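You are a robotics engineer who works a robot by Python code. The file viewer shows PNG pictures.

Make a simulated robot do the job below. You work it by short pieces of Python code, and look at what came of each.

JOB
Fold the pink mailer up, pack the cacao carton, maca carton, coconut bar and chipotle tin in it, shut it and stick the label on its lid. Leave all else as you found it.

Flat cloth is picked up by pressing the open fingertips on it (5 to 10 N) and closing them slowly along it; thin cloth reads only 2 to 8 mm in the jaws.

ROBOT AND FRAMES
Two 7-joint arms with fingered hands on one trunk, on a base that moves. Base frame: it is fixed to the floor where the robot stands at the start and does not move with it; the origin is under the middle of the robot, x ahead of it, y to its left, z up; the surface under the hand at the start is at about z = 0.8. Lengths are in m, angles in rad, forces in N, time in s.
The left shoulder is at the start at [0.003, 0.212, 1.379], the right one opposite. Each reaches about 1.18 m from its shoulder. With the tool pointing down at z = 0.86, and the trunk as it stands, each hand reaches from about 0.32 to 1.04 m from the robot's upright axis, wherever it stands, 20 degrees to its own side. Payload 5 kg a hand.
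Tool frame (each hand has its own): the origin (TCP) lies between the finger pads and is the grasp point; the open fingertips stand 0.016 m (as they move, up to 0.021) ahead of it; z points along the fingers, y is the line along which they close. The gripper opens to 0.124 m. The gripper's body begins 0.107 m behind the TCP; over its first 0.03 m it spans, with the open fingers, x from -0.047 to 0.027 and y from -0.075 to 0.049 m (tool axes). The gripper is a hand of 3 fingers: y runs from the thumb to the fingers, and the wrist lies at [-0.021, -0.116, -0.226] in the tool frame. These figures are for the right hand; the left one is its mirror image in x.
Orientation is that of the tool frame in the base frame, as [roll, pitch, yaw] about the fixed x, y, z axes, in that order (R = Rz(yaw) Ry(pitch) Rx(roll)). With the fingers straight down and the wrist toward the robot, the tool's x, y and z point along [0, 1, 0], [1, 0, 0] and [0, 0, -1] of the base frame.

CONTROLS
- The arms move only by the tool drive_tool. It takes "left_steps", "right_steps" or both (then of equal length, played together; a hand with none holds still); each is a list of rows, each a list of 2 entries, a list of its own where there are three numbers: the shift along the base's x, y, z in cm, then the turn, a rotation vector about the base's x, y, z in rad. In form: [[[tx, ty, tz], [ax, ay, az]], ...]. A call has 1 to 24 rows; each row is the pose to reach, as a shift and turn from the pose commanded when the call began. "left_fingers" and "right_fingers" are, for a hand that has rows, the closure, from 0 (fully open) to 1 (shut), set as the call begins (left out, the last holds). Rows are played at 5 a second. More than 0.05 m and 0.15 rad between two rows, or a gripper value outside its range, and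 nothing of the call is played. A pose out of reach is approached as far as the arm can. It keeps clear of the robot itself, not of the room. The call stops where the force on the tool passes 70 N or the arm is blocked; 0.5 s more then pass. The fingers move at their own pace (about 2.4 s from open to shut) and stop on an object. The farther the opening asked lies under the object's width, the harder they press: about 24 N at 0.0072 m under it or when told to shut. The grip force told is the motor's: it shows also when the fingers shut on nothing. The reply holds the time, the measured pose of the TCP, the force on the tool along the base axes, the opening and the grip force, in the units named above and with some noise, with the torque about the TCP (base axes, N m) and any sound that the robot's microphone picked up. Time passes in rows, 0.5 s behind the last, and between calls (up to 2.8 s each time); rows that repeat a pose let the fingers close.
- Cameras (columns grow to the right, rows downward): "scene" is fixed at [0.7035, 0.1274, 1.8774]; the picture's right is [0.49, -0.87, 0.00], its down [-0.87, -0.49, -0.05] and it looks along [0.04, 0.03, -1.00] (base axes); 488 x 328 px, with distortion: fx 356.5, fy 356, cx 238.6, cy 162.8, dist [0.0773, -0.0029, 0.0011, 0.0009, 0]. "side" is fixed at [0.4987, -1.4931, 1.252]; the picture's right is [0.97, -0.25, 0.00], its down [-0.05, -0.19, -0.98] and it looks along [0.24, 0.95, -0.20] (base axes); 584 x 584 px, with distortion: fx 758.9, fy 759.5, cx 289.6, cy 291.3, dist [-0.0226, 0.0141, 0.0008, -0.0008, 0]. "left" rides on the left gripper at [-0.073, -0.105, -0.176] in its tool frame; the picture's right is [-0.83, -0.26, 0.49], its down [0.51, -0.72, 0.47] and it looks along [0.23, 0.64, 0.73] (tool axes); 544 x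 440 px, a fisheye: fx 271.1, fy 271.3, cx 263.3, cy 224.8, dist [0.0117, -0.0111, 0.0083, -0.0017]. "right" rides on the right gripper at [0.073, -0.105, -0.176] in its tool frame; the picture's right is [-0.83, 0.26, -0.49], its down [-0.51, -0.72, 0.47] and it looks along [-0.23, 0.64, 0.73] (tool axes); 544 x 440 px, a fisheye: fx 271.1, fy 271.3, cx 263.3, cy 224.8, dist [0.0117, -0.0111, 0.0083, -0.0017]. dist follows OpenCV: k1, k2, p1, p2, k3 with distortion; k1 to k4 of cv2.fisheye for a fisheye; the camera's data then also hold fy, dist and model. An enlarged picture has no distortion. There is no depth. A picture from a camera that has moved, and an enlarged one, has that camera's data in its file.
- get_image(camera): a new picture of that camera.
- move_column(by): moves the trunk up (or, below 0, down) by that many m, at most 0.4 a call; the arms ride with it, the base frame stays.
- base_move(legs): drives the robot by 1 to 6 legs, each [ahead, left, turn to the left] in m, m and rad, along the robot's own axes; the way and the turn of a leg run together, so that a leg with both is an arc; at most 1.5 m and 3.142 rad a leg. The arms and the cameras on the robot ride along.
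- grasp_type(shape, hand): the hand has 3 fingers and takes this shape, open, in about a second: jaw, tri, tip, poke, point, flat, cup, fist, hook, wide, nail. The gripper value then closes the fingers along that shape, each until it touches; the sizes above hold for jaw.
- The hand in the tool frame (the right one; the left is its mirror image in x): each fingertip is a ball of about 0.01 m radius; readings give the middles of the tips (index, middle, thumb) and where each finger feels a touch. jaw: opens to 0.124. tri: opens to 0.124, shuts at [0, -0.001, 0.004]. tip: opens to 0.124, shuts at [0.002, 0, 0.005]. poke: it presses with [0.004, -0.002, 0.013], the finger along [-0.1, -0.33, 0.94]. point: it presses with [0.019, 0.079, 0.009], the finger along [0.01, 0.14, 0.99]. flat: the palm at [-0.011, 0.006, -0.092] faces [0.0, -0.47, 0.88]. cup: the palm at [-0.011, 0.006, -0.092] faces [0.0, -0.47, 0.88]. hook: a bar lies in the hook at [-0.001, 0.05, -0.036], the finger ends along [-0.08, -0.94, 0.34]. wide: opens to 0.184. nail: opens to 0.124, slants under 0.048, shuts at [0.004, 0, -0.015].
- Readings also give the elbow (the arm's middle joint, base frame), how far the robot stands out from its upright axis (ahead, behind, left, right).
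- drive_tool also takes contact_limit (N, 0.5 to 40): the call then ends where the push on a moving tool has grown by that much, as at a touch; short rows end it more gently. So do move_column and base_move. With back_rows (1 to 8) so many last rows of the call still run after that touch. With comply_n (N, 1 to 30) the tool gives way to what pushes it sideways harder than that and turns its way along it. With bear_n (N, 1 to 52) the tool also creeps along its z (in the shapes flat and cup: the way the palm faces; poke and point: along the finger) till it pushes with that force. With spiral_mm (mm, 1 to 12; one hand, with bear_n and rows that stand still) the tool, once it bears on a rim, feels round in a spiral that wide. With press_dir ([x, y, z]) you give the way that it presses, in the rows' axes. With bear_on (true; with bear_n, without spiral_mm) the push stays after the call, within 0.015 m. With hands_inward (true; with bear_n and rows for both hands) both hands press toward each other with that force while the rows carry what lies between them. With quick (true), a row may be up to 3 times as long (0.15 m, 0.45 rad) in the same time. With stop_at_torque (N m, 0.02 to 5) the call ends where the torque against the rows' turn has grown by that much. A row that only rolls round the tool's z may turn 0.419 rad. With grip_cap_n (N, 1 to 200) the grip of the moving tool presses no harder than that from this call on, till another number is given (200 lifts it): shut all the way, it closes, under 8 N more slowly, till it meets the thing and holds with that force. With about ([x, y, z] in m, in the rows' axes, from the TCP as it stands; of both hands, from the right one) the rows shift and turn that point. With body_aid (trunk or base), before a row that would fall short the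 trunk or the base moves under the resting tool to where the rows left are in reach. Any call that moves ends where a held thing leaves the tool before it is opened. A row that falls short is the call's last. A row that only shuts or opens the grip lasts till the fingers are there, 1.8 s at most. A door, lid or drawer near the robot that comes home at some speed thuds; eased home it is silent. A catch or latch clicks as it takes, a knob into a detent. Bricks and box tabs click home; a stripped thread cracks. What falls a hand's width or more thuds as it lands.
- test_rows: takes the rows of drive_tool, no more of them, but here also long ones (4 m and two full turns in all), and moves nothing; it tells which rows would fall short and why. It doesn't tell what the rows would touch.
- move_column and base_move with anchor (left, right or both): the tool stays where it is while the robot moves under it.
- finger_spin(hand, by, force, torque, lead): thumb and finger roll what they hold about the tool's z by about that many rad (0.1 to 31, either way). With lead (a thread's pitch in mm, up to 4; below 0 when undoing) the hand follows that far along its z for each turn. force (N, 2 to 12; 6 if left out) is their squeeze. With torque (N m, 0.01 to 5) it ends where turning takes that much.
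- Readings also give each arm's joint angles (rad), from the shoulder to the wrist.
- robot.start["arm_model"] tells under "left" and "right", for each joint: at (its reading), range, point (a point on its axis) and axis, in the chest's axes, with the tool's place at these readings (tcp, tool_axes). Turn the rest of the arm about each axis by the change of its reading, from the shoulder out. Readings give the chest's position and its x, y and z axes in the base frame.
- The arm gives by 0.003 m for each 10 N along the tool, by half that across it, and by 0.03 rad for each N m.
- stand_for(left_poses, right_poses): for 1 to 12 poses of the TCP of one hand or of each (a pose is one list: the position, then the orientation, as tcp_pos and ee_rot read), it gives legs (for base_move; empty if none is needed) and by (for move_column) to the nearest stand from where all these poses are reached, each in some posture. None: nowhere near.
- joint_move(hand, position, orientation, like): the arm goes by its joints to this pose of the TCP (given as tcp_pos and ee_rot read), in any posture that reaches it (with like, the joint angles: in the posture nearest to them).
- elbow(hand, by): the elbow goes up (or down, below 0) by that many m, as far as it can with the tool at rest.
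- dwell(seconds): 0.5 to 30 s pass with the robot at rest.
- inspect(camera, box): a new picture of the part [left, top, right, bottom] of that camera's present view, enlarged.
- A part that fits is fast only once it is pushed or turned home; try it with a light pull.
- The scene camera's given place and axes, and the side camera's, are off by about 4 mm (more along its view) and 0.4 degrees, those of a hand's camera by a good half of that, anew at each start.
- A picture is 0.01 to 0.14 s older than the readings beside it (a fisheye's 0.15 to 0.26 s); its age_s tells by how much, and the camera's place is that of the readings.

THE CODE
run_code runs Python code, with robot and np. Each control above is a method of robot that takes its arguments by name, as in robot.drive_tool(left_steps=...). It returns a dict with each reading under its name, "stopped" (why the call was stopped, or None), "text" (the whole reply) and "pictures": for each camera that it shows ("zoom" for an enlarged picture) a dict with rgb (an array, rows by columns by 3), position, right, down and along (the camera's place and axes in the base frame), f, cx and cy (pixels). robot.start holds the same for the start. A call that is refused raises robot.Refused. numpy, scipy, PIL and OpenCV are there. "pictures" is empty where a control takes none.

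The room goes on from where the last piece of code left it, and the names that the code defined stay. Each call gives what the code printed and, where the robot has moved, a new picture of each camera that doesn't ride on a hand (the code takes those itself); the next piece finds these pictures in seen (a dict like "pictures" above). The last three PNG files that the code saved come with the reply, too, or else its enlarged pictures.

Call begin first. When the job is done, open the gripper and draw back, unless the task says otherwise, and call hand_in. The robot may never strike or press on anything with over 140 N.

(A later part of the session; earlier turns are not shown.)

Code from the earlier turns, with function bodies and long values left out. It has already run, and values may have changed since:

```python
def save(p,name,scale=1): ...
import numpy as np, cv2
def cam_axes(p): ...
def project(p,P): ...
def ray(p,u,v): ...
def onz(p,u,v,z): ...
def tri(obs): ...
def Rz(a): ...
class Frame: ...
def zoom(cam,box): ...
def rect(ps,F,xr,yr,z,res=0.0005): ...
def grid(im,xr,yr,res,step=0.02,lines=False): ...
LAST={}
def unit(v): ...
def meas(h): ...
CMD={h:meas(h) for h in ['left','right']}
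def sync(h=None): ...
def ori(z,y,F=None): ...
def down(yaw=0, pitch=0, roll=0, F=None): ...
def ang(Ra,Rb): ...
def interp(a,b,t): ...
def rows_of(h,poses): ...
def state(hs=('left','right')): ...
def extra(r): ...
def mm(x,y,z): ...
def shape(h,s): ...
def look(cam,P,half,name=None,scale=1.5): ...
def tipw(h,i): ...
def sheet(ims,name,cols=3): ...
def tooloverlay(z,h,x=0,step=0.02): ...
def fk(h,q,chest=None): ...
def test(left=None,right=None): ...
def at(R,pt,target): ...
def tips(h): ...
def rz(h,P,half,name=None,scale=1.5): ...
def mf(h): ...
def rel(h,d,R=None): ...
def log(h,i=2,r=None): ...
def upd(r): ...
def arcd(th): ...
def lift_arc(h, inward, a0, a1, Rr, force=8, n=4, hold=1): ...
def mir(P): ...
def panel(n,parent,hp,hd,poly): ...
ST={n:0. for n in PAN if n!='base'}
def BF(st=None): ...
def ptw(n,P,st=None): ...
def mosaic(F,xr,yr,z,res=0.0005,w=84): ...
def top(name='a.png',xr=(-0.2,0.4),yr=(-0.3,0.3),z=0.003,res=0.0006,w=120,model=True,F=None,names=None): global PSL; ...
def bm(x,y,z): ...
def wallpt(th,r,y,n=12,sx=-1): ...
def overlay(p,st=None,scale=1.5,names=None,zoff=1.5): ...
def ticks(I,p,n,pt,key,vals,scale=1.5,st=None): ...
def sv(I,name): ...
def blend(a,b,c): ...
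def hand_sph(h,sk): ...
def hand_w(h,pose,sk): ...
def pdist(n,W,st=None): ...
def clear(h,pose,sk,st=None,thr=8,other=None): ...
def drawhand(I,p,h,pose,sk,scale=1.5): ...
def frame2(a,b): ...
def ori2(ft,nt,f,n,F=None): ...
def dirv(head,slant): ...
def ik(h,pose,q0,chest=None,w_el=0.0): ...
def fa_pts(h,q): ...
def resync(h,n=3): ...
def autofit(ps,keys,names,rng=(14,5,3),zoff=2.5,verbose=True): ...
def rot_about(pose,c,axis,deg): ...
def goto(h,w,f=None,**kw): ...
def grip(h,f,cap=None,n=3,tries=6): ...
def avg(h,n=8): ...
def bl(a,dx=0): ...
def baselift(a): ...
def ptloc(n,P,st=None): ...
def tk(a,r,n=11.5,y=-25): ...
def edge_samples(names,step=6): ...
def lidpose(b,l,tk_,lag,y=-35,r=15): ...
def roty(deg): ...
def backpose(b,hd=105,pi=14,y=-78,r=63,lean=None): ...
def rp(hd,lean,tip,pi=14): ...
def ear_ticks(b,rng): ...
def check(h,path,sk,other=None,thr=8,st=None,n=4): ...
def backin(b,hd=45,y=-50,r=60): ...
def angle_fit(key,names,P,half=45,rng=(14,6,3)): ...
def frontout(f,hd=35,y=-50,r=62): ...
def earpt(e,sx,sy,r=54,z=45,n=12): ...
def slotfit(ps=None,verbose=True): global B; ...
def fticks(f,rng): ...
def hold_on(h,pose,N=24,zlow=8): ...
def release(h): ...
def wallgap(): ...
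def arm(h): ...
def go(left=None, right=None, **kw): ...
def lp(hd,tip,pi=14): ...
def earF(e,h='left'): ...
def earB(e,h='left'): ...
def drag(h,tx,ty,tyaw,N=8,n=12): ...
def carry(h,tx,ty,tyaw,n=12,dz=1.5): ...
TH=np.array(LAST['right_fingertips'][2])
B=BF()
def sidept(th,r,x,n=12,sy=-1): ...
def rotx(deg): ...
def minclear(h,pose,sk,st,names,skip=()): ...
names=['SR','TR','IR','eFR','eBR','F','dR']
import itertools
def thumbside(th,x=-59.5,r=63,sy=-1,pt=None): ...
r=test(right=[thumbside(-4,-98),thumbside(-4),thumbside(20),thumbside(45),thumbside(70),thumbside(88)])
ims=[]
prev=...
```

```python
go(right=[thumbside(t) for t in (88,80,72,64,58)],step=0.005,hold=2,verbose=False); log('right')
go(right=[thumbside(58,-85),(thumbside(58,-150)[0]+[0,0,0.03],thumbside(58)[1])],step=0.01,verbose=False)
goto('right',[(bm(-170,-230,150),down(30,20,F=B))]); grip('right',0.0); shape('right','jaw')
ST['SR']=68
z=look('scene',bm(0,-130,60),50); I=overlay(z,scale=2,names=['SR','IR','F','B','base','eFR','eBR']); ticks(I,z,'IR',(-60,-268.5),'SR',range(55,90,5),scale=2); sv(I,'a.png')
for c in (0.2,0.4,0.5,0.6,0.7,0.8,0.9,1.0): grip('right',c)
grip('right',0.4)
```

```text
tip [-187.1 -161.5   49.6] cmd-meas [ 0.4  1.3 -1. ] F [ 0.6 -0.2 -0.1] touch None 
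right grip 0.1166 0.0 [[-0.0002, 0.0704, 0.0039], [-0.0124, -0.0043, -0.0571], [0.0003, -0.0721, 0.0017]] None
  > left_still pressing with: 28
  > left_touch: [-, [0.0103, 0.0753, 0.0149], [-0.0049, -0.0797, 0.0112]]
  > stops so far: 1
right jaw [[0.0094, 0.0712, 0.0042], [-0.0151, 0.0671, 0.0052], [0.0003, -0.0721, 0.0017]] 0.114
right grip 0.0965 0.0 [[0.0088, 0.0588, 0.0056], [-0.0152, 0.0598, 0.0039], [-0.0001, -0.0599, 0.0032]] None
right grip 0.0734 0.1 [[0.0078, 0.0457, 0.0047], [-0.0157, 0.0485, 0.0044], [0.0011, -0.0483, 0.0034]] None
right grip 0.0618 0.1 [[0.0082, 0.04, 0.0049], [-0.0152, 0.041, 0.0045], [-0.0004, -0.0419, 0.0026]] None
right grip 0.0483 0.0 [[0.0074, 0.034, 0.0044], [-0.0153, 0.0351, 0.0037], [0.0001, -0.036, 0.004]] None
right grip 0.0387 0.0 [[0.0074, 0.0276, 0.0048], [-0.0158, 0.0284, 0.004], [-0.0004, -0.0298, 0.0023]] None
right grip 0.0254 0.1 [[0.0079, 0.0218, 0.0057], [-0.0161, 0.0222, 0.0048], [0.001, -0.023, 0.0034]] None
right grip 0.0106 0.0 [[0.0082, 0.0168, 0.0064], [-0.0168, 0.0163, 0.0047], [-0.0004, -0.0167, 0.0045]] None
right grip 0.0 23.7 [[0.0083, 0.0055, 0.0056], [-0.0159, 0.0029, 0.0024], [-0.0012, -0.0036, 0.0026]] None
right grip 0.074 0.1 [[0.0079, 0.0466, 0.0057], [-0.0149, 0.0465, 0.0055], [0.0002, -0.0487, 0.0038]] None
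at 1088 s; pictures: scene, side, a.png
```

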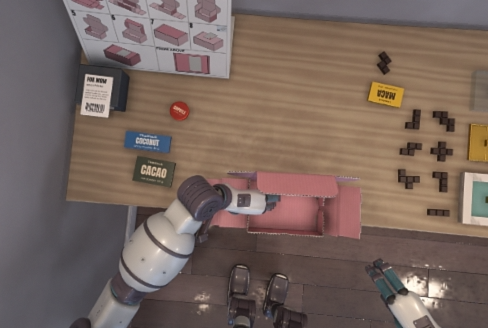

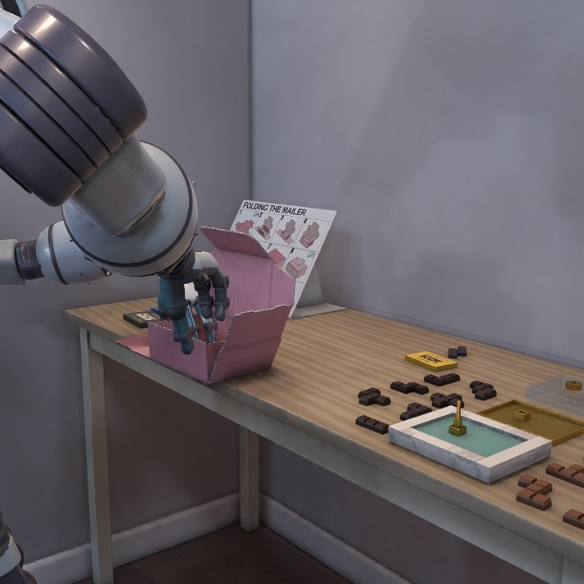

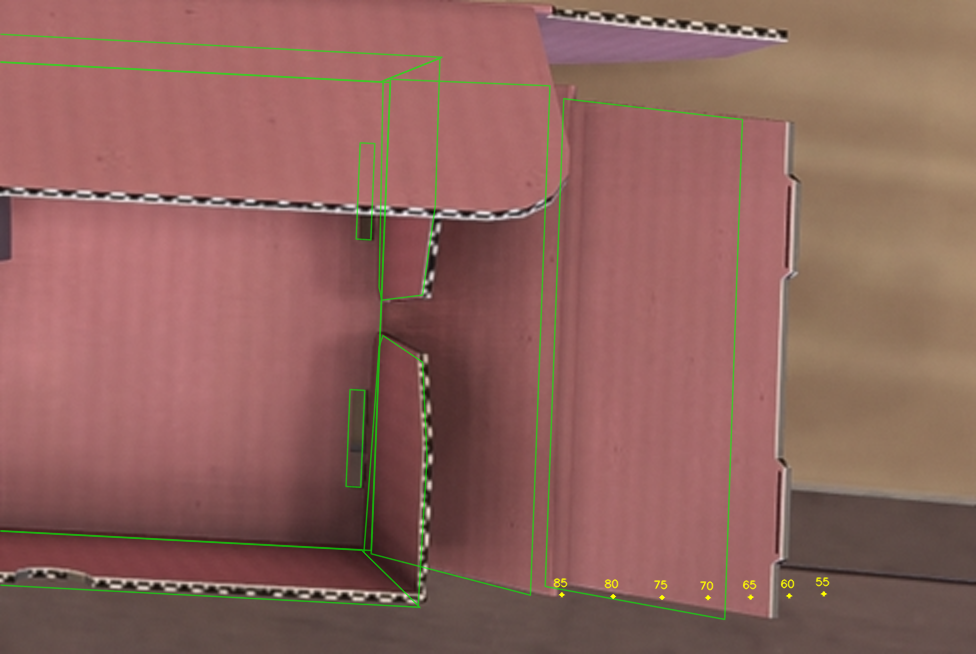

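```python
ST['SR']=62.5; arm('right')
def gap2c(d): return float(np.clip((144-d)/123.5,0,1))
def chain(S,phi):
    # side-wall chain in (s,z): returns hinge 2, direction and outer normal of the inner panel
    a0=np.radians(S-90); a1=a0+np.radians(phi/2); a2=a0+np.radians(phi)
    H=np.array([0,1.5])+78.5*np.array([np.sin(a0),np.cos(a0)])+6.5*np.array([np.sin(a1),np.cos(a1)])
    return H,np.array([np.sin(a2),np.cos(a2)]),np.array([-np.cos(a2),np.sin(a2)])
def fpt(S,phi,r,n=11.5): H,d,nn=chain(S,phi); return H+r*d+n*nn
def jawpose(f,d,pitch,sy=-1,x=-10):
    Rr=down(-sy*90,pitch,F=B); return at(Rr,[0,d/2000,0.005],bm(x,sy*(108-f[0]),f[1]))
def sstate(S,phi,sy=-1):
    k='R' if sy<0 else 'L'; return dict(ST,**{'S'+k:S,'T'+k:phi/2,'I'+k:phi/2})
PH1=[(52,0,58,44),(62,0,58,42),(72,8,58,40),(82,16,58,37),(90,26,58,34),(90,40,58,31),(90,55,58,28),(90,70,58,25),(90,82,58,22)]
def ph1(a,sy=-1): return jawpose(fpt(*a[:3]),82,a[3],sy)
def ph2(phi,sy=-1,d=None,off=0):
    r=np.interp(phi,[90,140,180],[58,56,48]); f=fpt(90,phi,r); zt=np.interp(phi,[90,110,135,160,180],[66,60,50,37,30]); t=np.array([-13.5,zt])
    v=f-t; dd=np.linalg.norm(v); pitch=np.degrees(np.arctan2(v[1],v[0]))-1
    return jawpose(f,dd,pitch,sy),dd,pitch
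q=np.array(LAST['right_joint angles']); oth=('left',meas('left'),'jaw0')
for a in PH1:
    P=ph1(a); q,ep,er,el,wr=ik('right',P,q); print(a,q.round(2),round(ep,1),el.round(),wr.round(),clear('right',P,blend('jaw0','jaw1',0.5),sstate(max(a[0],62),a[1]),other=oth))
for phi in (92,105,120,135,150,165,180):
    P,dd,pi=ph2(phi); q,ep,er,el,wr=ik('right',P,q); print(phi,round(dd),round(pi),q.round(2),round(ep,1),el.round(),wr.round(),clear('right',P,blend('jaw0','jaw1',gap2c(dd)*0.93),sstate(90,phi),other=oth))
r=test(right=[(bm(-90,-260,160),down(60,30,F=B))]+[ph1(a) for a in PH1[::2]]+[ph2(p)[0] for p in (100,140,180)])
```

```text
right elbow [-617. -755.  474.] wrist [-409. -394.  323.] q [ 0.06  1.4  -0.74  2.5  -0.02 -0.46  1.  ] 
(52, 0, 58, 44) [ 0.79  0.9  -1.16  1.44 -0.52  1.2   1.23] 0.0 [-425. -642.  340.] [ -57. -467.  164.] []
(62, 0, 58, 42) [ 0.82  0.92 -1.17  1.52 -0.55  1.13  1.29] 0.0 [-422. -647.  348.] [ -61. -446.  189.] ['IR:m2 -1']
(72, 8, 58, 40) [ 0.85  0.92 -1.19  1.6  -0.6   1.05  1.37] 0.0 [-416. -647.  355.] [ -67. -414.  213.] ['IR:i3 1']
(82, 16, 58, 37) [ 0.89  0.91 -1.23  1.68 -0.67  0.97  1.46] 0.0 [-405. -643.  360.] [ -74. -377.  235.] ['IR:i3 1']
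(90, 26, 58, 34) [ 0.93  0.89 -1.28  1.73 -0.75  0.89  1.54] 0.0 [-392. -635.  363.] [ -81. -342.  247.] ['IR:i3 1']
(90, 40, 58, 31) [ 0.96  0.87 -1.32  1.75 -0.82  0.85  1.61] 0.0 [-381. -631.  368.] [ -84. -322.  255.] ['IR:i3 1']
(90, 55, 58, 28) [ 1.    0.86 -1.36  1.77 -0.89  0.81  1.68] 0.0 [-371. -625.  371.] [ -88. -303.  258.] ['IR:i3 1']
(90, 70, 58, 25) [ 1.03  0.84 -1.41  1.78 -0.96  0.78  1.75] 0.0 [-360. -618.  374.] [ -91. -286.  259.] ['IR:m3 1']
(90, 82, 58, 22) [ 1.06  0.82 -1.45  1.78 -1.03  0.76  1.81] 0.0 [-351. -613.  379.] [ -94. -272.  259.] ['SR:t3 5', 'TR:t3 5', 'IR:m3 1']
92 82 19 [ 1.08  0.81 -1.48  1.79 -1.09  0.74  1.87] 0.0 [-343. -608.  382.] [ -95. -262.  259.] ['eFR:t3 7', 'SR:t3 5', 'TR:t3 8', 'IR:m3 1']
105 79 13 [ 1.16  0.79 -1.56  1.81 -1.25  0.73  2.03] 0.0 [-325. -600.  398.] [-100. -240.  271.] ['eFR:t3 6', 'SR:t3 5', 'TR:t3 8', 'IR:m3 1']
120 75 6 [ 1.22  0.75 -1.63  1.83 -1.4   0.75  2.2 ] 0.0 [-307. -588.  411.] [-104. -217.  279.] ['eFR:t3 6', 'SR:t3 4', 'TR:t2 6', 'IR:m3 1']
135 67 0 [ 1.26  0.72 -1.68  1.83 -1.53  0.78  2.33] 0.0 [-292. -575.  419.] [-108. -196.  282.] ['eFR:t3 6', 'SR:t2 4', 'TR:t2 4', 'IR:m3 1']
150 57 -3 [ 1.26  0.71 -1.7   1.83 -1.57  0.79  2.37] 0.0 [-288. -571.  420.] [-108. -192.  277.] ['eFR:t3 6', 'SR:t2 4', 'TR:t2 6', 'IR:m3 1']
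165 44 -2 [ 1.25  0.72 -1.7   1.82 -1.55  0.78  2.33] 0.0 [-293. -575.  416.] [-107. -201.  270.] ['eFR:t3 7', 'SR:t3 5', 'IR:m3 1']
180 32 3 [ 1.2   0.75 -1.65  1.79 -1.45  0.76  2.19] 0.0 [-309. -588.  405.] [-102. -225.  256.] ['eFR:t3 7', 'eBR:m3 4', 'SR:t3 6', 'IR:m3 1', 'table:t3 21']
every row is in reach
right fingertips at the last pose, as now bent (base frame): [[0.715, -0.082, 0.833], [0.736, -0.072, 0.833], [0.765, -0.164, 0.83]]
at 1090 s; pictures: scene, side
```

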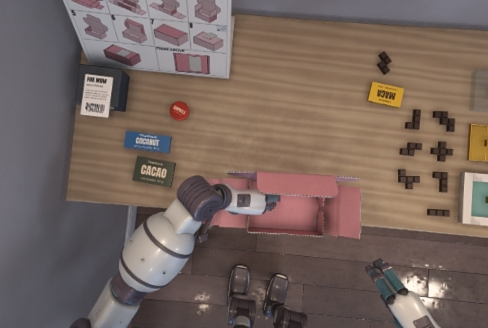

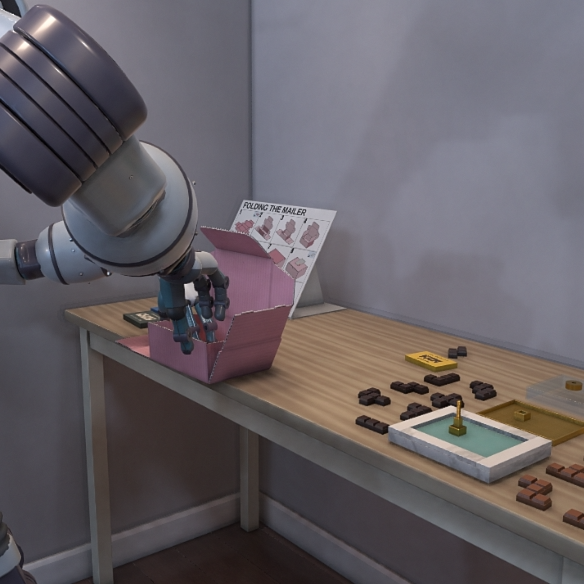

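```python
grip('right',0.5)
goto('right',[(bm(-130,-250,160),down(40,5,F=B)),(bm(-40,-290,150),down(75,8,F=B))]); arm('right')
r=upd(robot.elbow(hand='right',by=-0.12)); arm('right'); resync('right')
P=ph1(PH1[0]); goto('right',[(P[0]+B.wv([0,-0.02,0.02]),down(88,25,F=B)),P]); arm('right')
ims=[]
for seg in (PH1[1:5],PH1[5:7],PH1[7:]):
    go(right=[ph1(a) for a in seg],step=0.008,hold=2,verbose=False); log('right',0); ST.update(sstate(*seg[-1][:2]))
    ims.append(overlay(look('left',bm(0,-90,90),110),scale=1,names=['SR','IR']))
    ims.append(overlay(look('right',bm(-40,-100,70),110),scale=1,names=['SR','IR']))
    if LAST['stopped']: break
arm('right'); sheet(ims[0::2]+ims[1::2],'a.png',3)
```

```text
right grip 0.0612 0.1 [[0.0095, 0.0401, 0.0053], [-0.0151, 0.0398, 0.005], [-0.0004, -0.0406, 0.0041]] None
right elbow [-485. -704.  400.] wrist [-133. -438.  359.] q [ 0.72  1.12 -0.89  1.96  1.78 -0.99 -0.99] 
right elbow [-520. -642.  280.] wrist [-133. -440.  358.] q [ 0.38  0.86 -0.37  1.96  1.56 -1.32 -0.96] 
right elbow [-492. -538.  198.] wrist [ -56. -468.  165.] q [ 0.4   0.58 -0.33  1.44  2.04 -1.55 -1.58] 
tip [-157.2  -94.   144.6] cmd-meas [-0.8  0.5 -1.6] F [ 0.3 -1.5 -0. ] touch [[0.0136, 0.0417, 0.0155], None, None] 
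tip [-160.6  -68.   129.7] cmd-meas [-2.1  1.4 -1.7] F [ 0.6 -1.4  0.9] touch [[0.0127, 0.042, 0.0165], None, None] 
tip [-164.9  -50.6  105.3] cmd-meas [-0.8  0.7 -0.9] F [ 0.1 -1.   1.5] touch [None, [-0.0124, 0.0381, 0.0161], None] 
right elbow [-462. -511.  194.] wrist [ -92. -275.  259.] q [ 0.47  0.53 -0.57  1.78  1.58 -1.32 -1.16]
at 1126 s; pictures: scene, side, a.png
```

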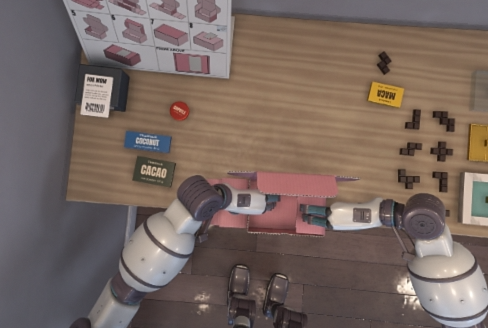

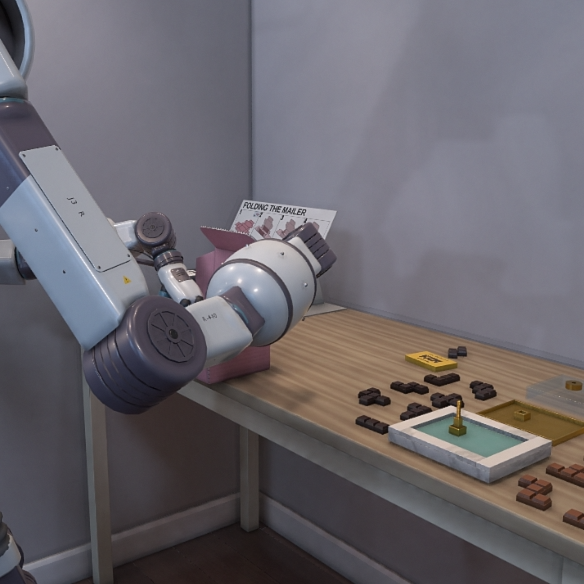

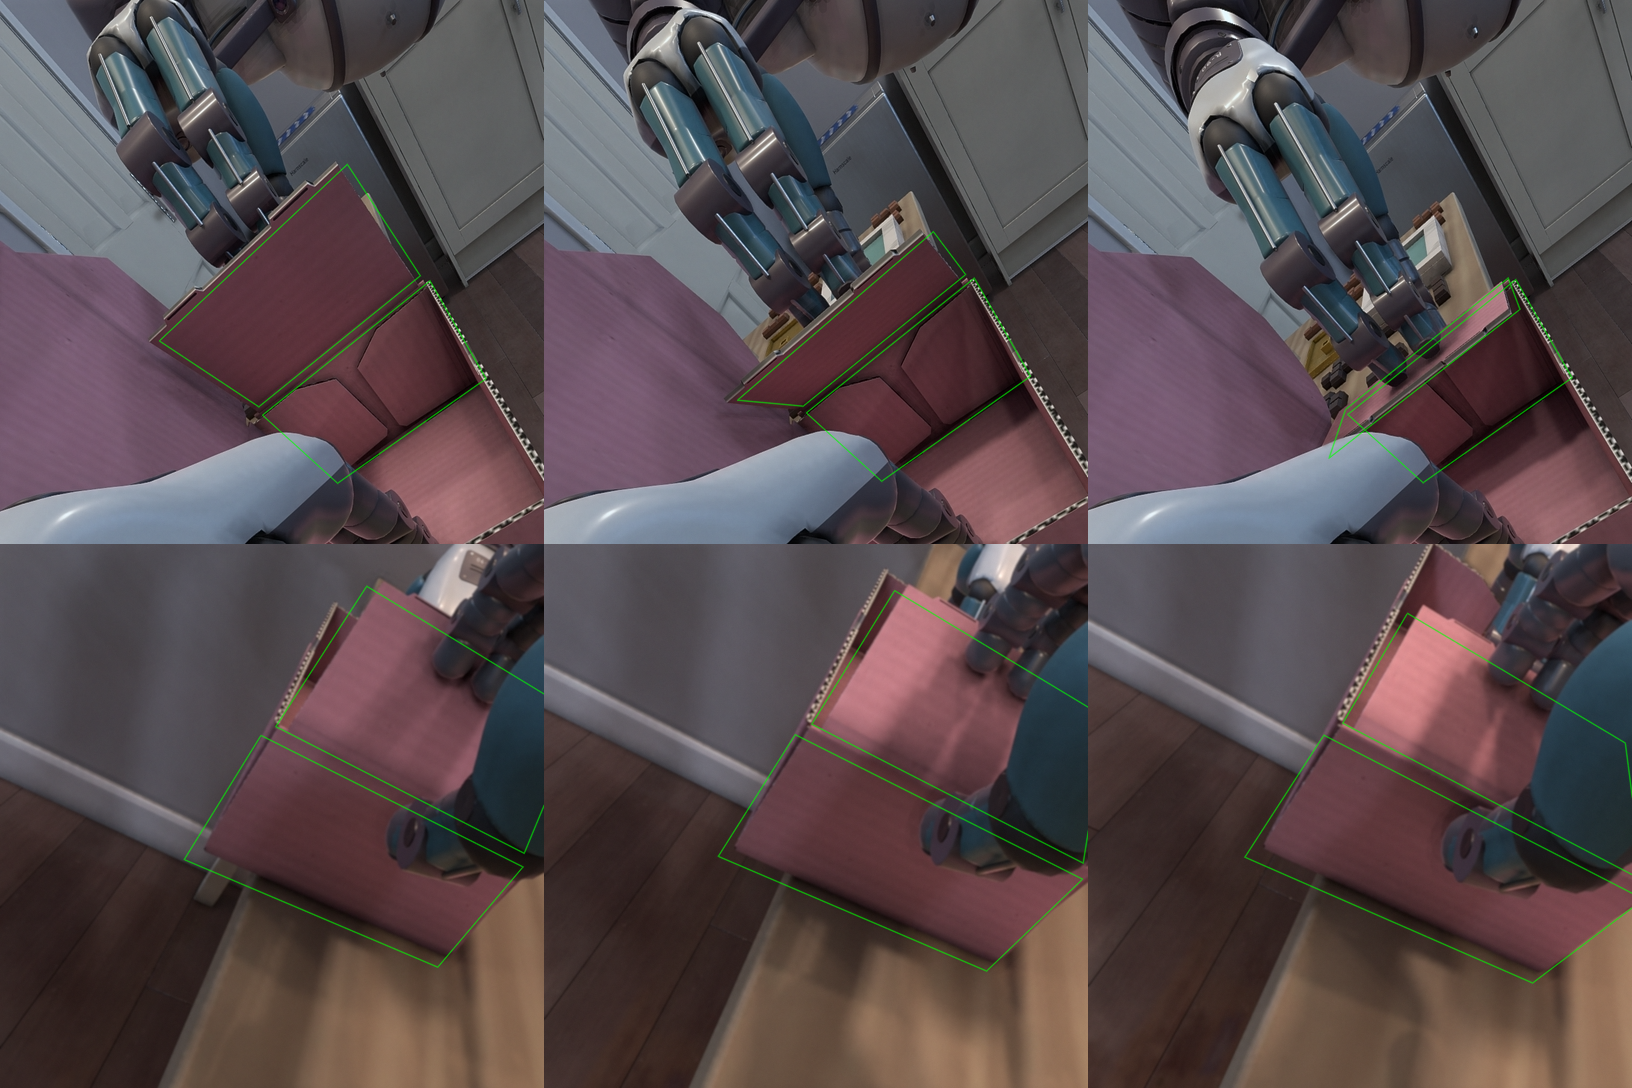

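```python
def roll_step(h,phi,sy):
    P,dd,pi=ph2(phi,sy); ft=np.array(LAST[h+'_fingertips']); d0=((ft[0,1]+ft[1,1])/2-ft[2,1])*1000
    go(**{h:P},step=0.004,verbose=False)
    if d0-dd>2.5: go(**{h:(None,None),h[0]+'f':gap2c(dd)},hold=3,verbose=False)
    else: go(**{h:(None,None)},hold=2,verbose=False)
    ft=np.array(LAST[h+'_fingertips']); print(phi,'d %.0f/%.0f'%(((ft[0,1]+ft[1,1])/2-ft[2,1])*1000,dd),'thumb',(B.l(tipw(h,2))*1000).round(1),'F',B.lv(LAST.get(h+'_mean force',LAST[h+'_wrist_force'])).round(1),'g',LAST[h+'_grasp_force'],LAST.get(h+'_touch'))
    for l in LAST['text'].split('\n'):
        if any(k in l for k in('click','sound','heard','crack','thud')): print('   >>',l)
    ST.update(sstate(90,phi,sy))
ims=[]
for phi in (92,101,110,119,128,137,146,154):
    roll_step('right',phi,-1)
    if phi in (110,137,154):
        ims.append(overlay(look('scene',bm(-10,-80,60),35),scale=1.1,names=['SR','IR']))
        ims.append(overlay(look('right',bm(-40,-100,70),110),scale=1,names=['SR','IR']))
    if LAST['stopped'] or np.linalg.norm(mf('right'))>9: break
sheet(ims[0::2]+ims[1::2],'a.png',3)
```

```text
92 d 82/82 thumb [ -10.6 -123.3   66.3] F [ 0.  -0.5  1.5] g 0.2 [None, [-0.0108, 0.0404, 0.0164], None]
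101 d 82/80 thumb [ -10.2 -123.2   64.5] F [-0.5 -0.2  1.3] g 0.0 [None, [-0.0129, 0.0392, 0.0164], None]
110 d 78/78 thumb [  -8.9 -123.    62.9] F [ 0.1 -0.2  0.8] g 0.2 [None, [-0.0168, 0.036, 0.0155], None]
119 d 76/75 thumb [ -10.1 -123.4   58.1] F [0.3 0.6 0.9] g 0.0 [None, [-0.0164, 0.0363, 0.016], None]
128 d 72/71 thumb [  -8.8 -122.4   56.8] F [-0. -0.  1.] g 0.0 [None, [-0.0178, 0.0338, 0.0158], None]
137 d 62/66 thumb [ -10.3 -119.2   51.6] F [-0.2  0.   1. ] g 1.1 [[0.0077, 0.0253, 0.0107], None, [-0.0005, -0.022, 0.0026]]
146 d 66/60 thumb [  -9.2 -124.7   48.9] F [-0.4  1.1  0.4] g 0.0 [None, [-0.0192, 0.0292, 0.0156], None]
154 d 48/54 thumb [ -10.3 -119.2   44.5] F [-0.1 -0.1  0.4] g 3.4 [[0.0087, 0.0175, 0.0089], None, [0.0003, -0.015, 0.0027]]
at 1157 s; pictures: scene, side, a.png
```

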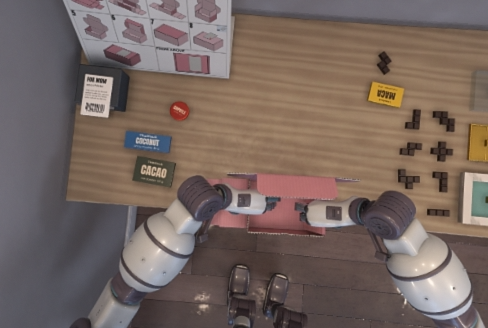

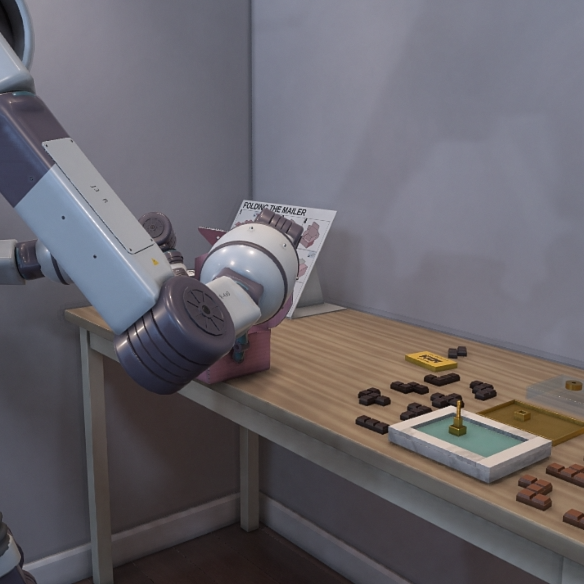

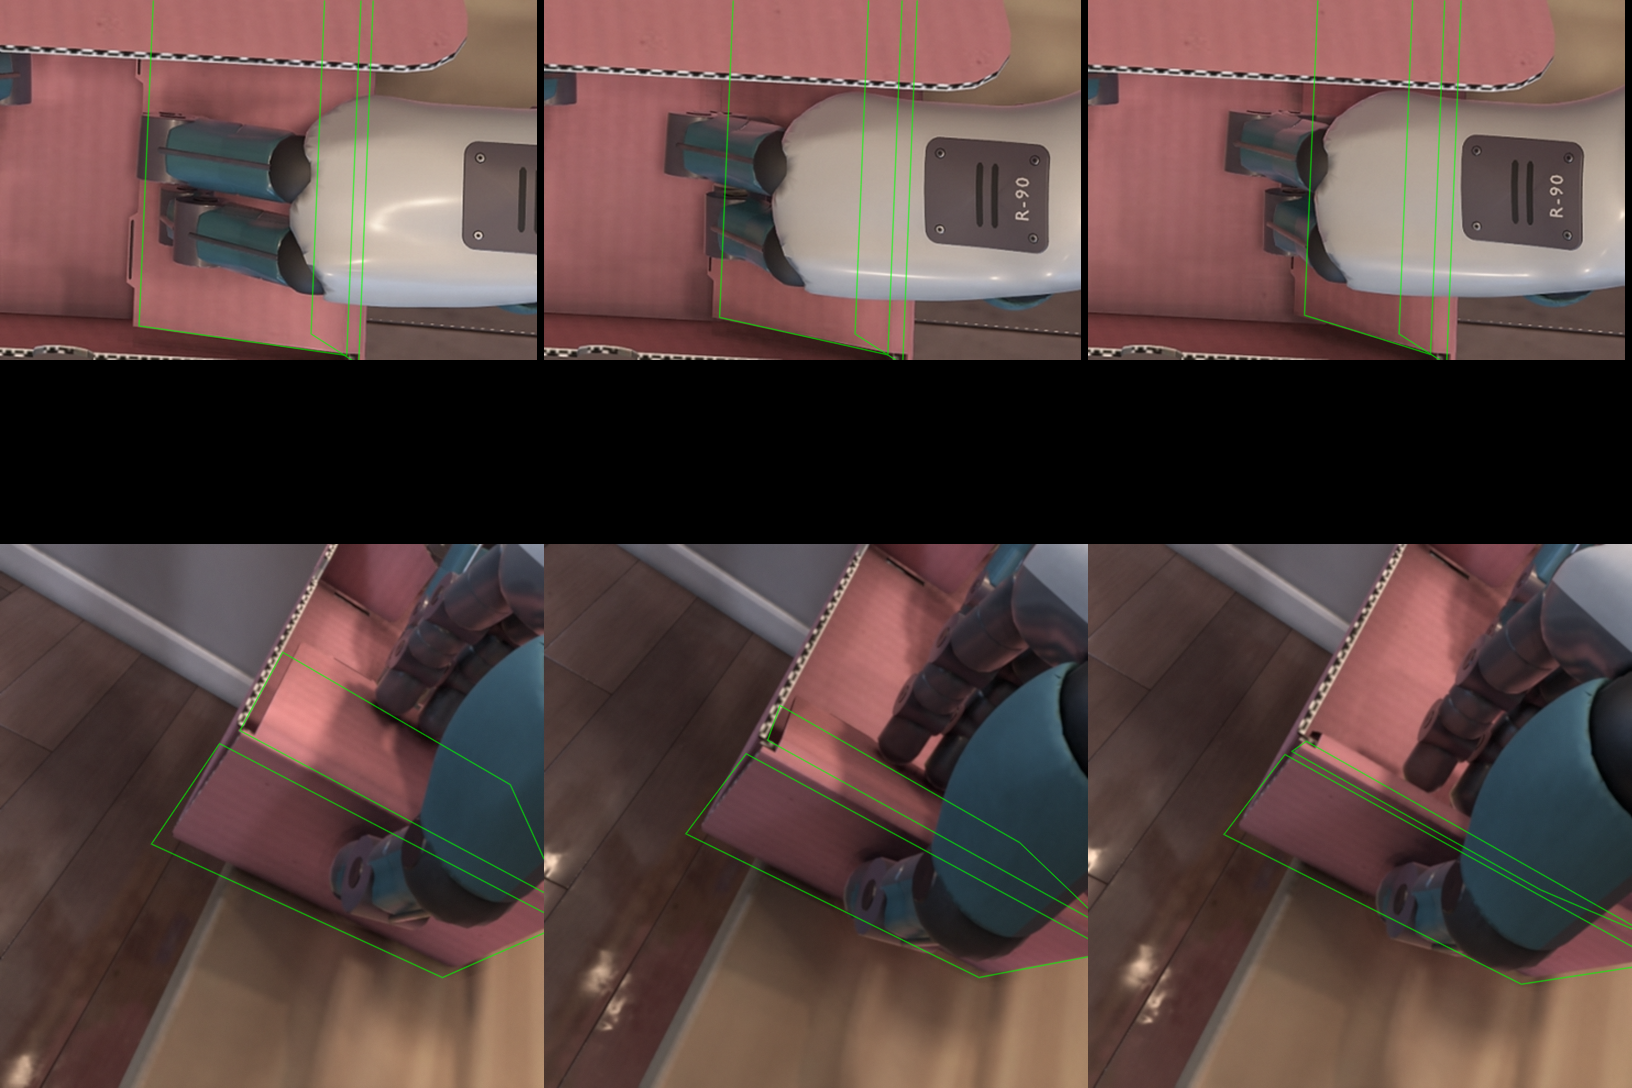

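```python
def snd():
    for l in LAST['text'].split('\n'):
        if any(k in l for k in('click','sound','heard','crack','thud')): print('   >>',l)
for phi in (161,168):
    roll_step('right',phi,-1)
P=(bm(-10,-104.5,35),down(90,0,F=B)); go(right=P,step=0.003,verbose=False); log('right'); snd()
for i in range(4):
    go(right=(None,None),rf=1.0,grip_cap_n=18,hold=3,verbose=False); snd(); print(LAST['right_grip_width'],LAST['right_grasp_force'],LAST['right_touch'],B.lv(LAST['right_wrist_force']).round(1))
ST.update(sstate(90,180))
sheet([overlay(look('scene',bm(-10,-80,60),35),scale=1.1,names=['SR','IR']),look('left',bm(0,-100,50),80)],'a.png',2)
```

```text
161 d 54/48 thumb [ -10.6 -125.    41.6] F [0.4 1.7 0.5] g 0.0 [[0.0077, 0.0187, 0.0088], [-0.0147, 0.018, 0.0092], None]
168 d 40/42 thumb [  -8.6 -119.5   39.2] F [-0.5 -0.8  0.6] g 6.2 [[0.0085, 0.0137, 0.0068], [-0.0158, 0.0125, 0.0065], [0.0002, -0.0106, 0.0036]]
tip [-141.2 -119.3   36. ] cmd-meas [-1.9 -3.1 -4.6] F [-1.   5.2  4.5] touch [[0.009, 0.0155, 0.0067], [-0.0164, 0.0153, 0.0065], [0.0, -0.0087, 0.0025]] 
0.0223 17.6 [[0.0075, 0.0143, 0.0071], [-0.0148, 0.0148, 0.007], [-0.0002, -0.0079, 0.002]] [-0.1  5.2  3. ]
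0.0223 18.5 [[0.0079, 0.0148, 0.0069], [-0.0148, 0.0146, 0.0073], [0.0003, -0.0083, 0.0017]] [-0.1  5.3  3.5]
0.0223 18.5 [[0.0076, 0.0152, 0.0073], [-0.0148, 0.0148, 0.0069], [-0.0001, -0.0072, 0.0019]] [0.4 4.9 3.5]
0.0223 18.4 [[0.0076, 0.0153, 0.0063], [-0.0154, 0.0152, 0.0067], [-0.0006, -0.0081, 0.0021]] [0.1 5.6 4.4]
at 1174 s; pictures: scene, side, a.png
```

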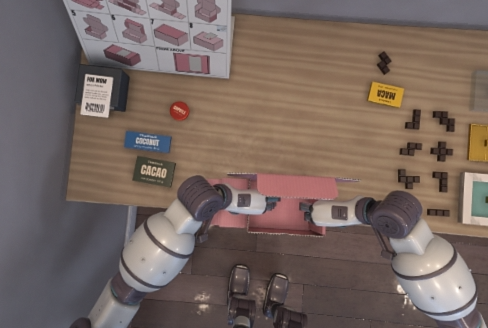

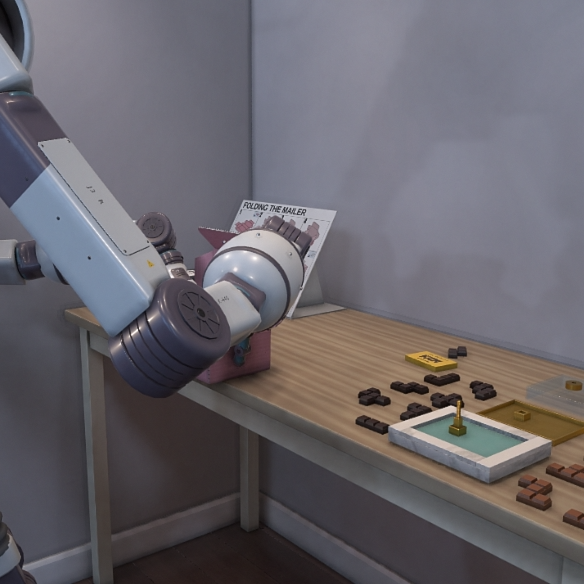

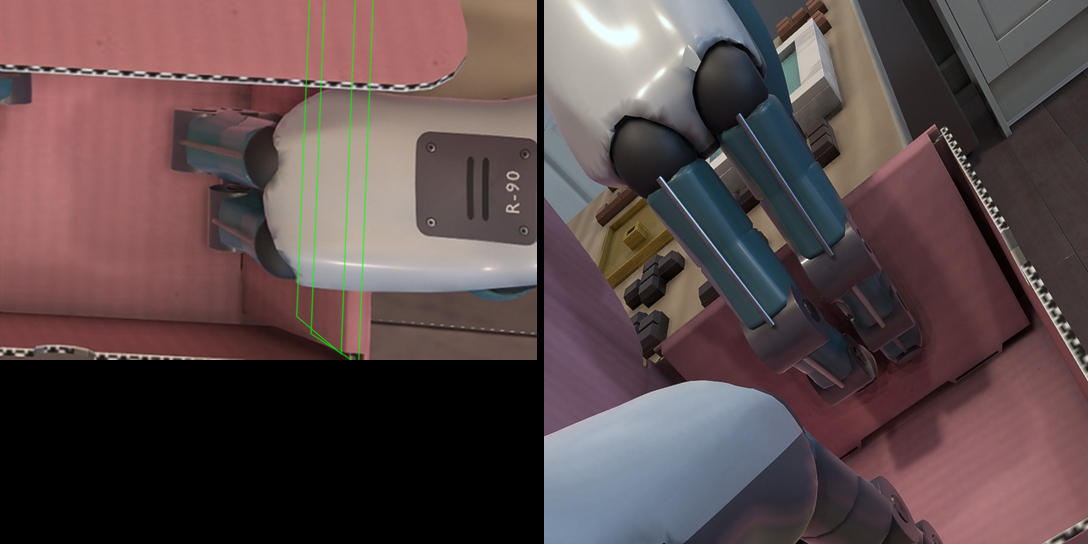

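```python
z=look('left',bm(-35,-85,5),28,'a.png',1.6); z=look('left',bm(-65,-100,70),28,'b.png',1.6); z=look('scene',bm(-45,-95,30),16,'c.png',2)
```

```text
at 1179 s; pictures: a.png, b.png, c.png
```

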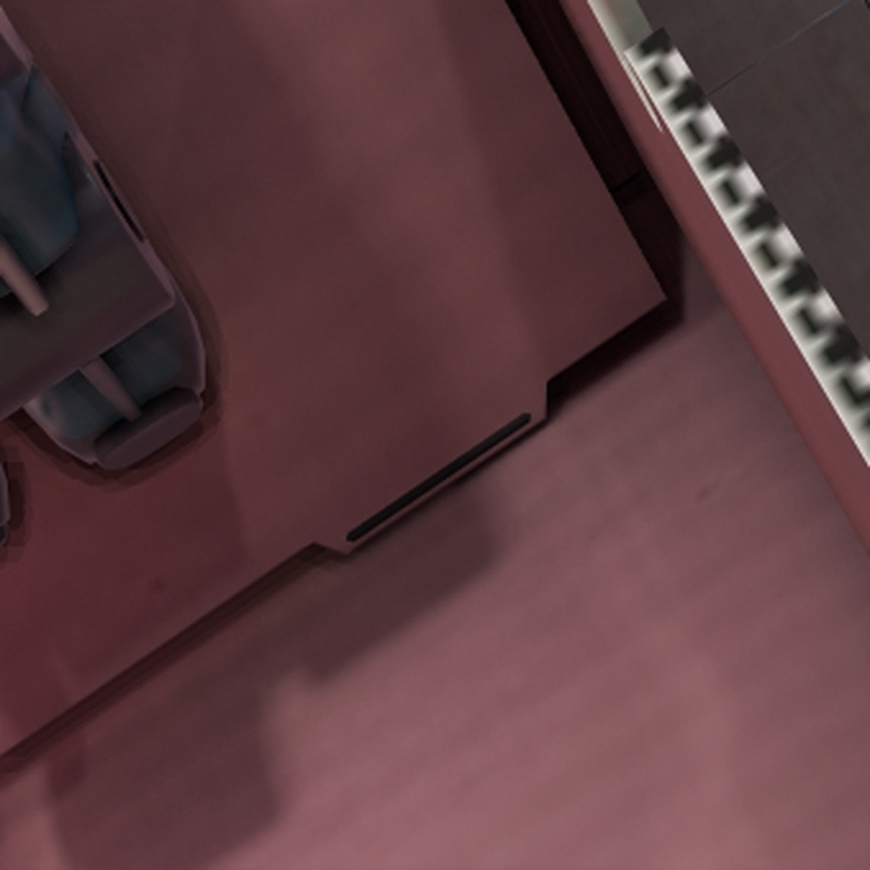

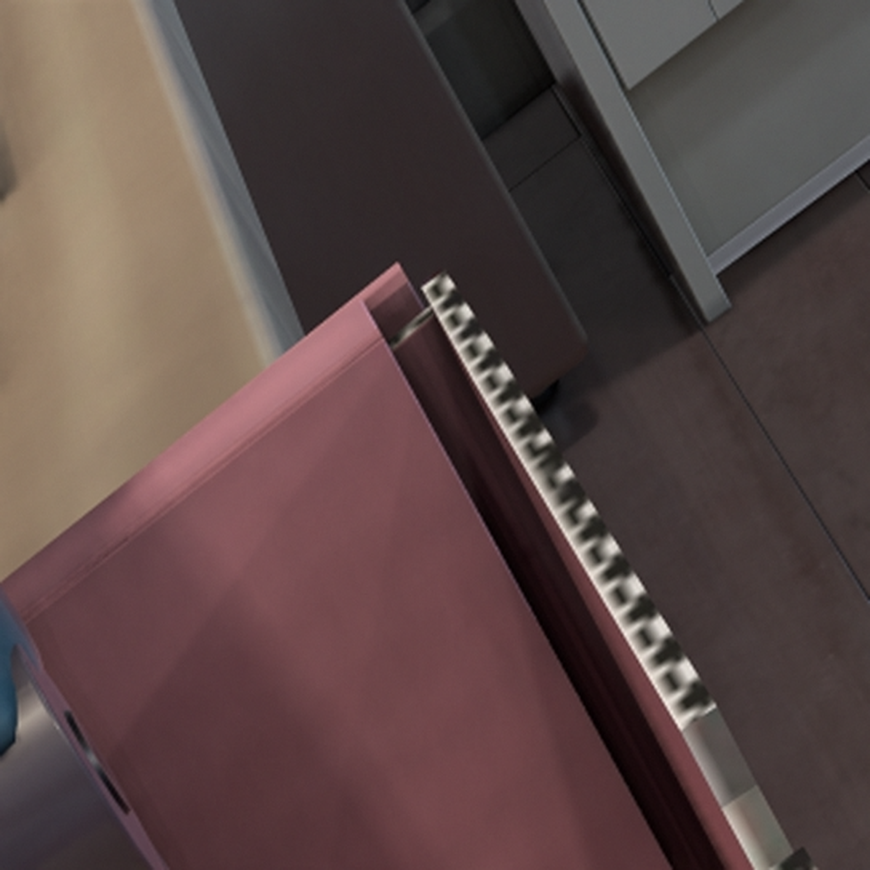

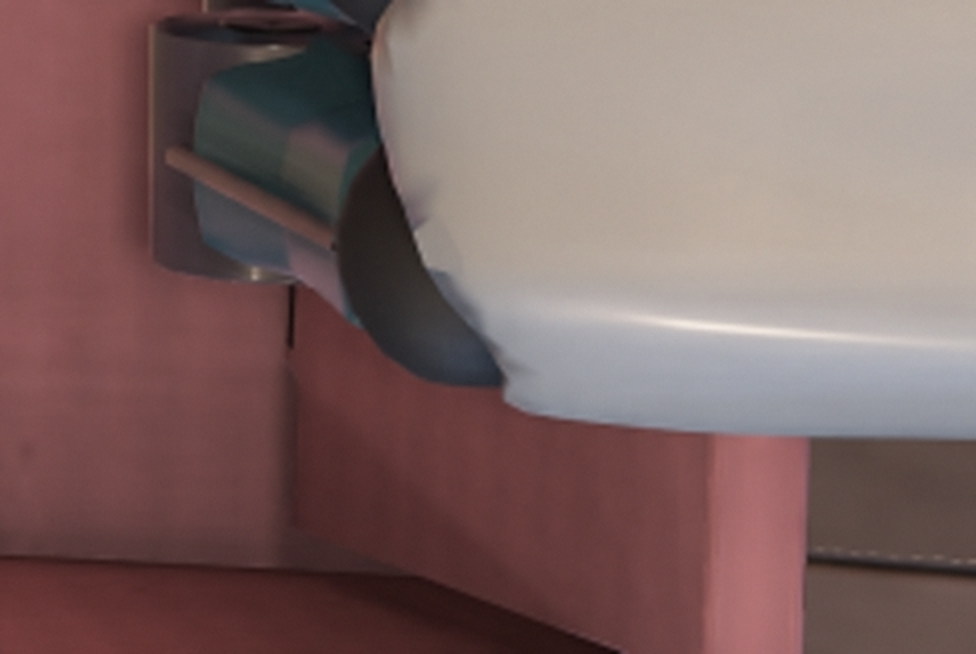

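```python
def rep(h):
    snd(); print(LAST[h+'_grip_width'],LAST[h+'_grasp_force'],'F',B.lv(LAST.get(h+'_mean force',LAST[h+'_wrist_force'])).round(1),'T',B.lv(LAST[h+'_wrist_torque']).round(2),[(B.l(tipw(h,i))*1000).round(1).tolist() for i in (0,2)])
go(right=(None,None),rf=1.0,grip_cap_n=200,hold=4,verbose=False); rep('right')
go(right=(CMD['right'][0]+B.wv([0,0.002,0.002]),None),hold=4,verbose=False); rep('right')
for k in range(3):
    if LAST['right_grip_width']<0.012: break
    go(right=rot_about(CMD['right'],tipw('right',2),B.wv([1,0,0]),3),hold=4,verbose=False); rep('right')
z=look('left',bm(-35,-85,15),45,'a.png',1.4)
```

```text
0.0215 24.0 F [-0.4  3.6  3. ] T [ 0.1  -0.    0.09] [[-18.1, -83.2, 37.1], [-10.0, -117.7, 38.4]]
0.0196 23.9 F [ 0.6 -1.4 -0. ] T [ 0.02 -0.04  0.04] [[-17.9, -88.0, 38.1], [-10.1, -119.6, 39.0]]
0.0178 23.9 F [-0.2 -6.6  0.2] T [-0.08 -0.04  0.01] [[-18.2, -90.1, 38.6], [-7.9, -118.9, 37.5]]
0.0165 24.2 F [-1.1 -7.6 -0. ] T [-0.1  -0.02 -0.02] [[-16.8, -89.5, 37.2], [-8.3, -116.4, 35.3]]
0.0127 24.3 F [ 0.4 -8.6 -0.4] T [-0.08  0.    0.03] [[-15.6, -92.2, 39.2], [-7.0, -115.2, 36.3]]
at 1190 s; pictures: scene, side, a.png
```

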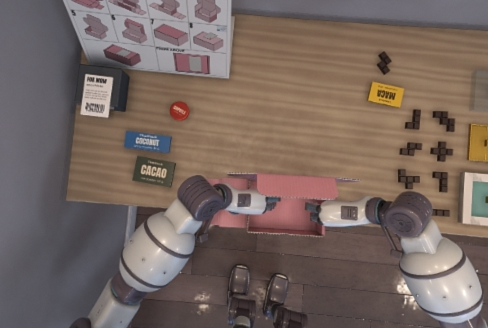

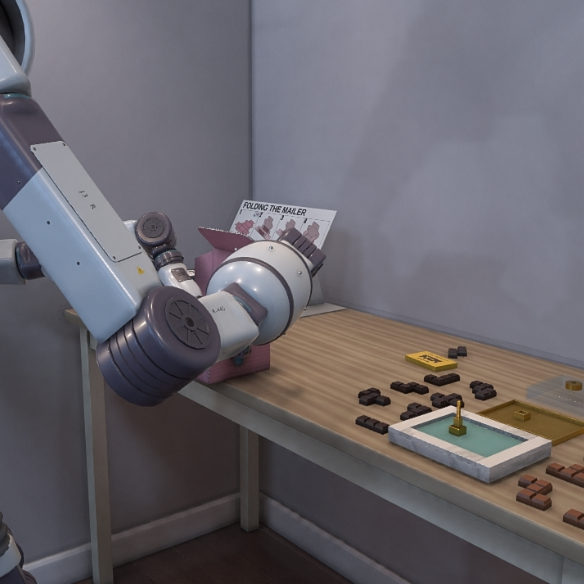

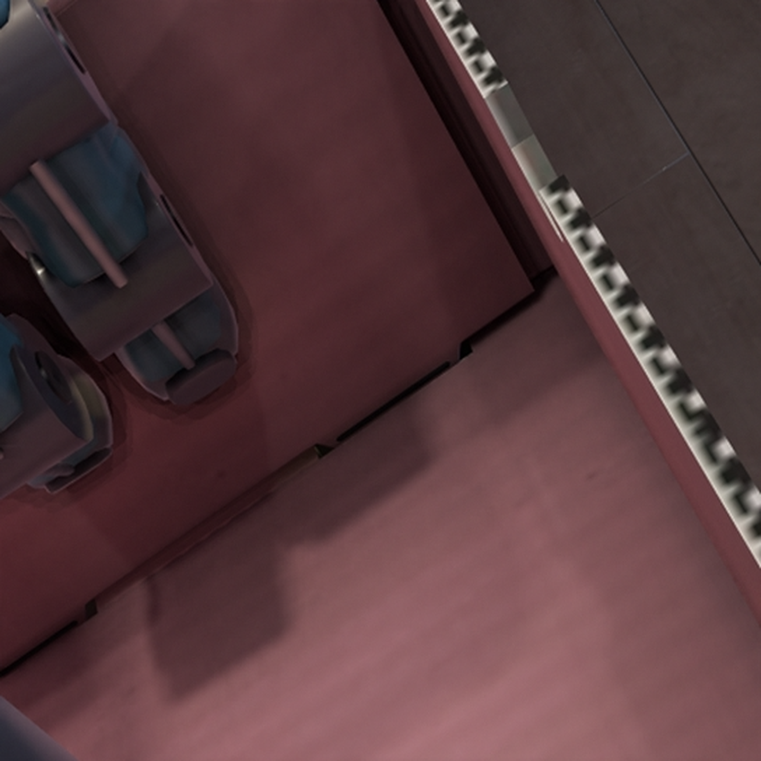

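```python
for k in range(3):
    fy=B.lv(LAST.get('right_mean force',LAST['right_wrist_force']))[1]
    go(right=(CMD['right'][0]+B.wv([0,np.clip(fy/2.5,-2,2)/1000,0]),None),hold=4,verbose=False); rep('right'); extra(LAST)
z=look('left',bm(-35,-95,5),25,'a.png',1.4)
```

```text
0.0111 23.6 F [-0.6 -7.5 -0.6] T [-0.04  0.04 -0.04] [[-16.4, -92.9, 40.1], [-7.9, -117.3, 36.8]]
  > left_mean force: [-5.17, 2.53, 28.96]
  > left_still pressing with: 28
  > left_touch: [-, [0.0098, 0.0754, 0.015], [-0.0048, -0.0783, 0.0107]]
  > right_mean force: [2.82, -6.92, -0.58]
  > right_touch: [[0.0079, 0.006, 0.0021], [-0.0153, 0.0065, 0.002], [-0.0004, -0.0051, 0.0027]]
  > stops so far: 1
0.0111 23.7 F [-0.2 -3.9 -0.5] T [-0.02 -0.   -0.02] [[-16.5, -93.8, 40.3], [-8.6, -118.4, 38.3]]
  > left_mean force: [-4.45, 2.08, 28.46]
  > left_still pressing with: 28
  > left_touch: [-, [0.0101, 0.0747, 0.0162], [-0.0053, -0.0796, 0.0108]]
  > right_mean force: [1.53, -3.54, -0.51]
  > right_touch: [[0.0082, 0.007, 0.0031], [-0.0145, 0.0057, 0.003], [0.0002, -0.003, 0.003]]
  > stops so far: 1
0.0108 23.8 F [-0.8 -1.1 -0.2] T [-0.01 -0.    0.02] [[-17.2, -93.7, 41.4], [-7.7, -117.7, 39.5]]
  > left_mean force: [-4.09, 1.62, 28.54]
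  > left_still pressing with: 28
  > left_touch: [-, [0.0105, 0.075, 0.0153], [-0.0051, -0.0795, 0.0107]]
  > right_mean force: [-0.27, -1.34, -0.19]
  > right_touch: [[0.0089, 0.0071, 0.003], [-0.0145, 0.0069, 0.0029], [0.0001, -0.0039, 0.0028]]
  > stops so far: 1
at 1198 s; pictures: scene, side, a.png
```

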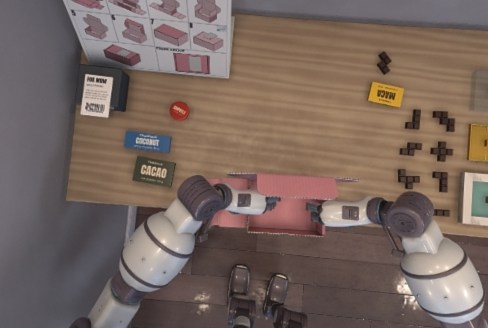

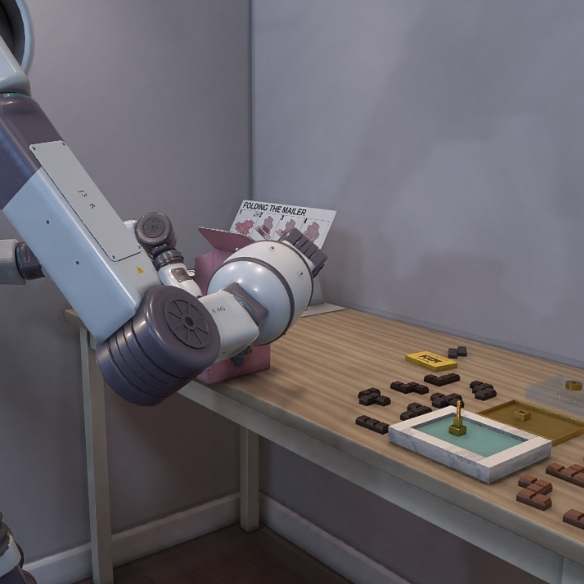

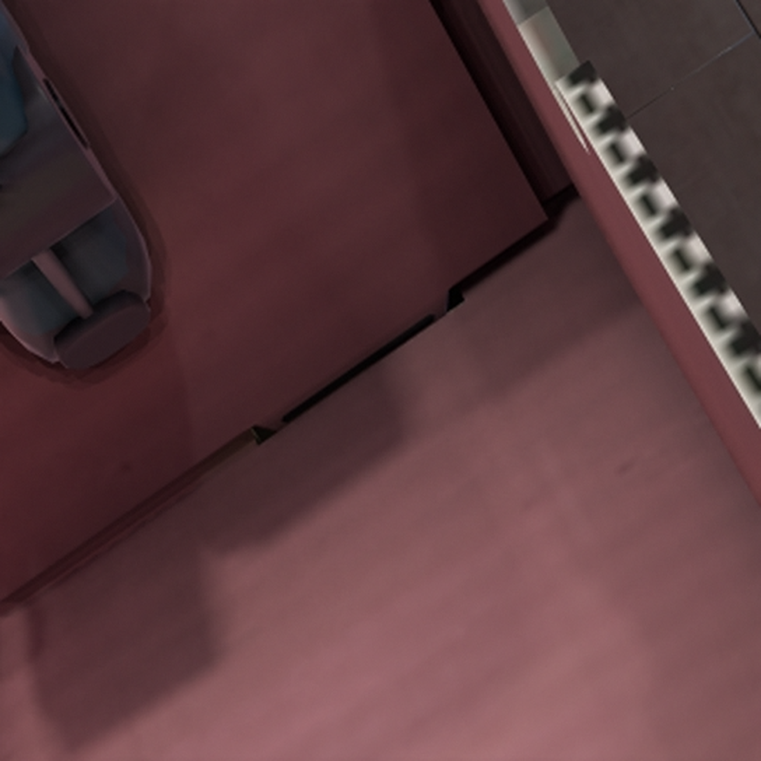

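```python
for k in range(4):
    c=(tipw('right',2)+tipw('right',0))/2
    go(right=rot_about(CMD['right'],c,B.wv([1,0,0]),-3),hold=4,verbose=False); rep('right')
z=look('left',bm(-35,-95,5),25,'a.png',1.4)
```

```text
0.0101 24.4 F [-1.4 -0.  -2.3] T [ 0.06  0.01 -0.02] [[-16.8, -93.6, 41.1], [-7.2, -117.7, 40.2]]
0.0103 24.6 F [ 1.   0.7 -0.6] T [ 0.06 -0.03 -0.04] [[-17.6, -93.7, 40.4], [-8.0, -117.7, 40.8]]
   >> heard: click, click
0.0099 23.7 F [ 0.9  2.2 -3.9] T [0.11 0.01 0.  ] [[-16.5, -92.9, 37.8], [-7.0, -116.9, 39.5]]
   >> heard: click, click
0.0098 23.9 F [ 0.9  2.4 -1.9] T [ 0.12 -0.01  0.  ] [[-16.6, -92.9, 37.1], [-7.5, -118.5, 39.0]]
at 1208 s; pictures: scene, side, a.png
```

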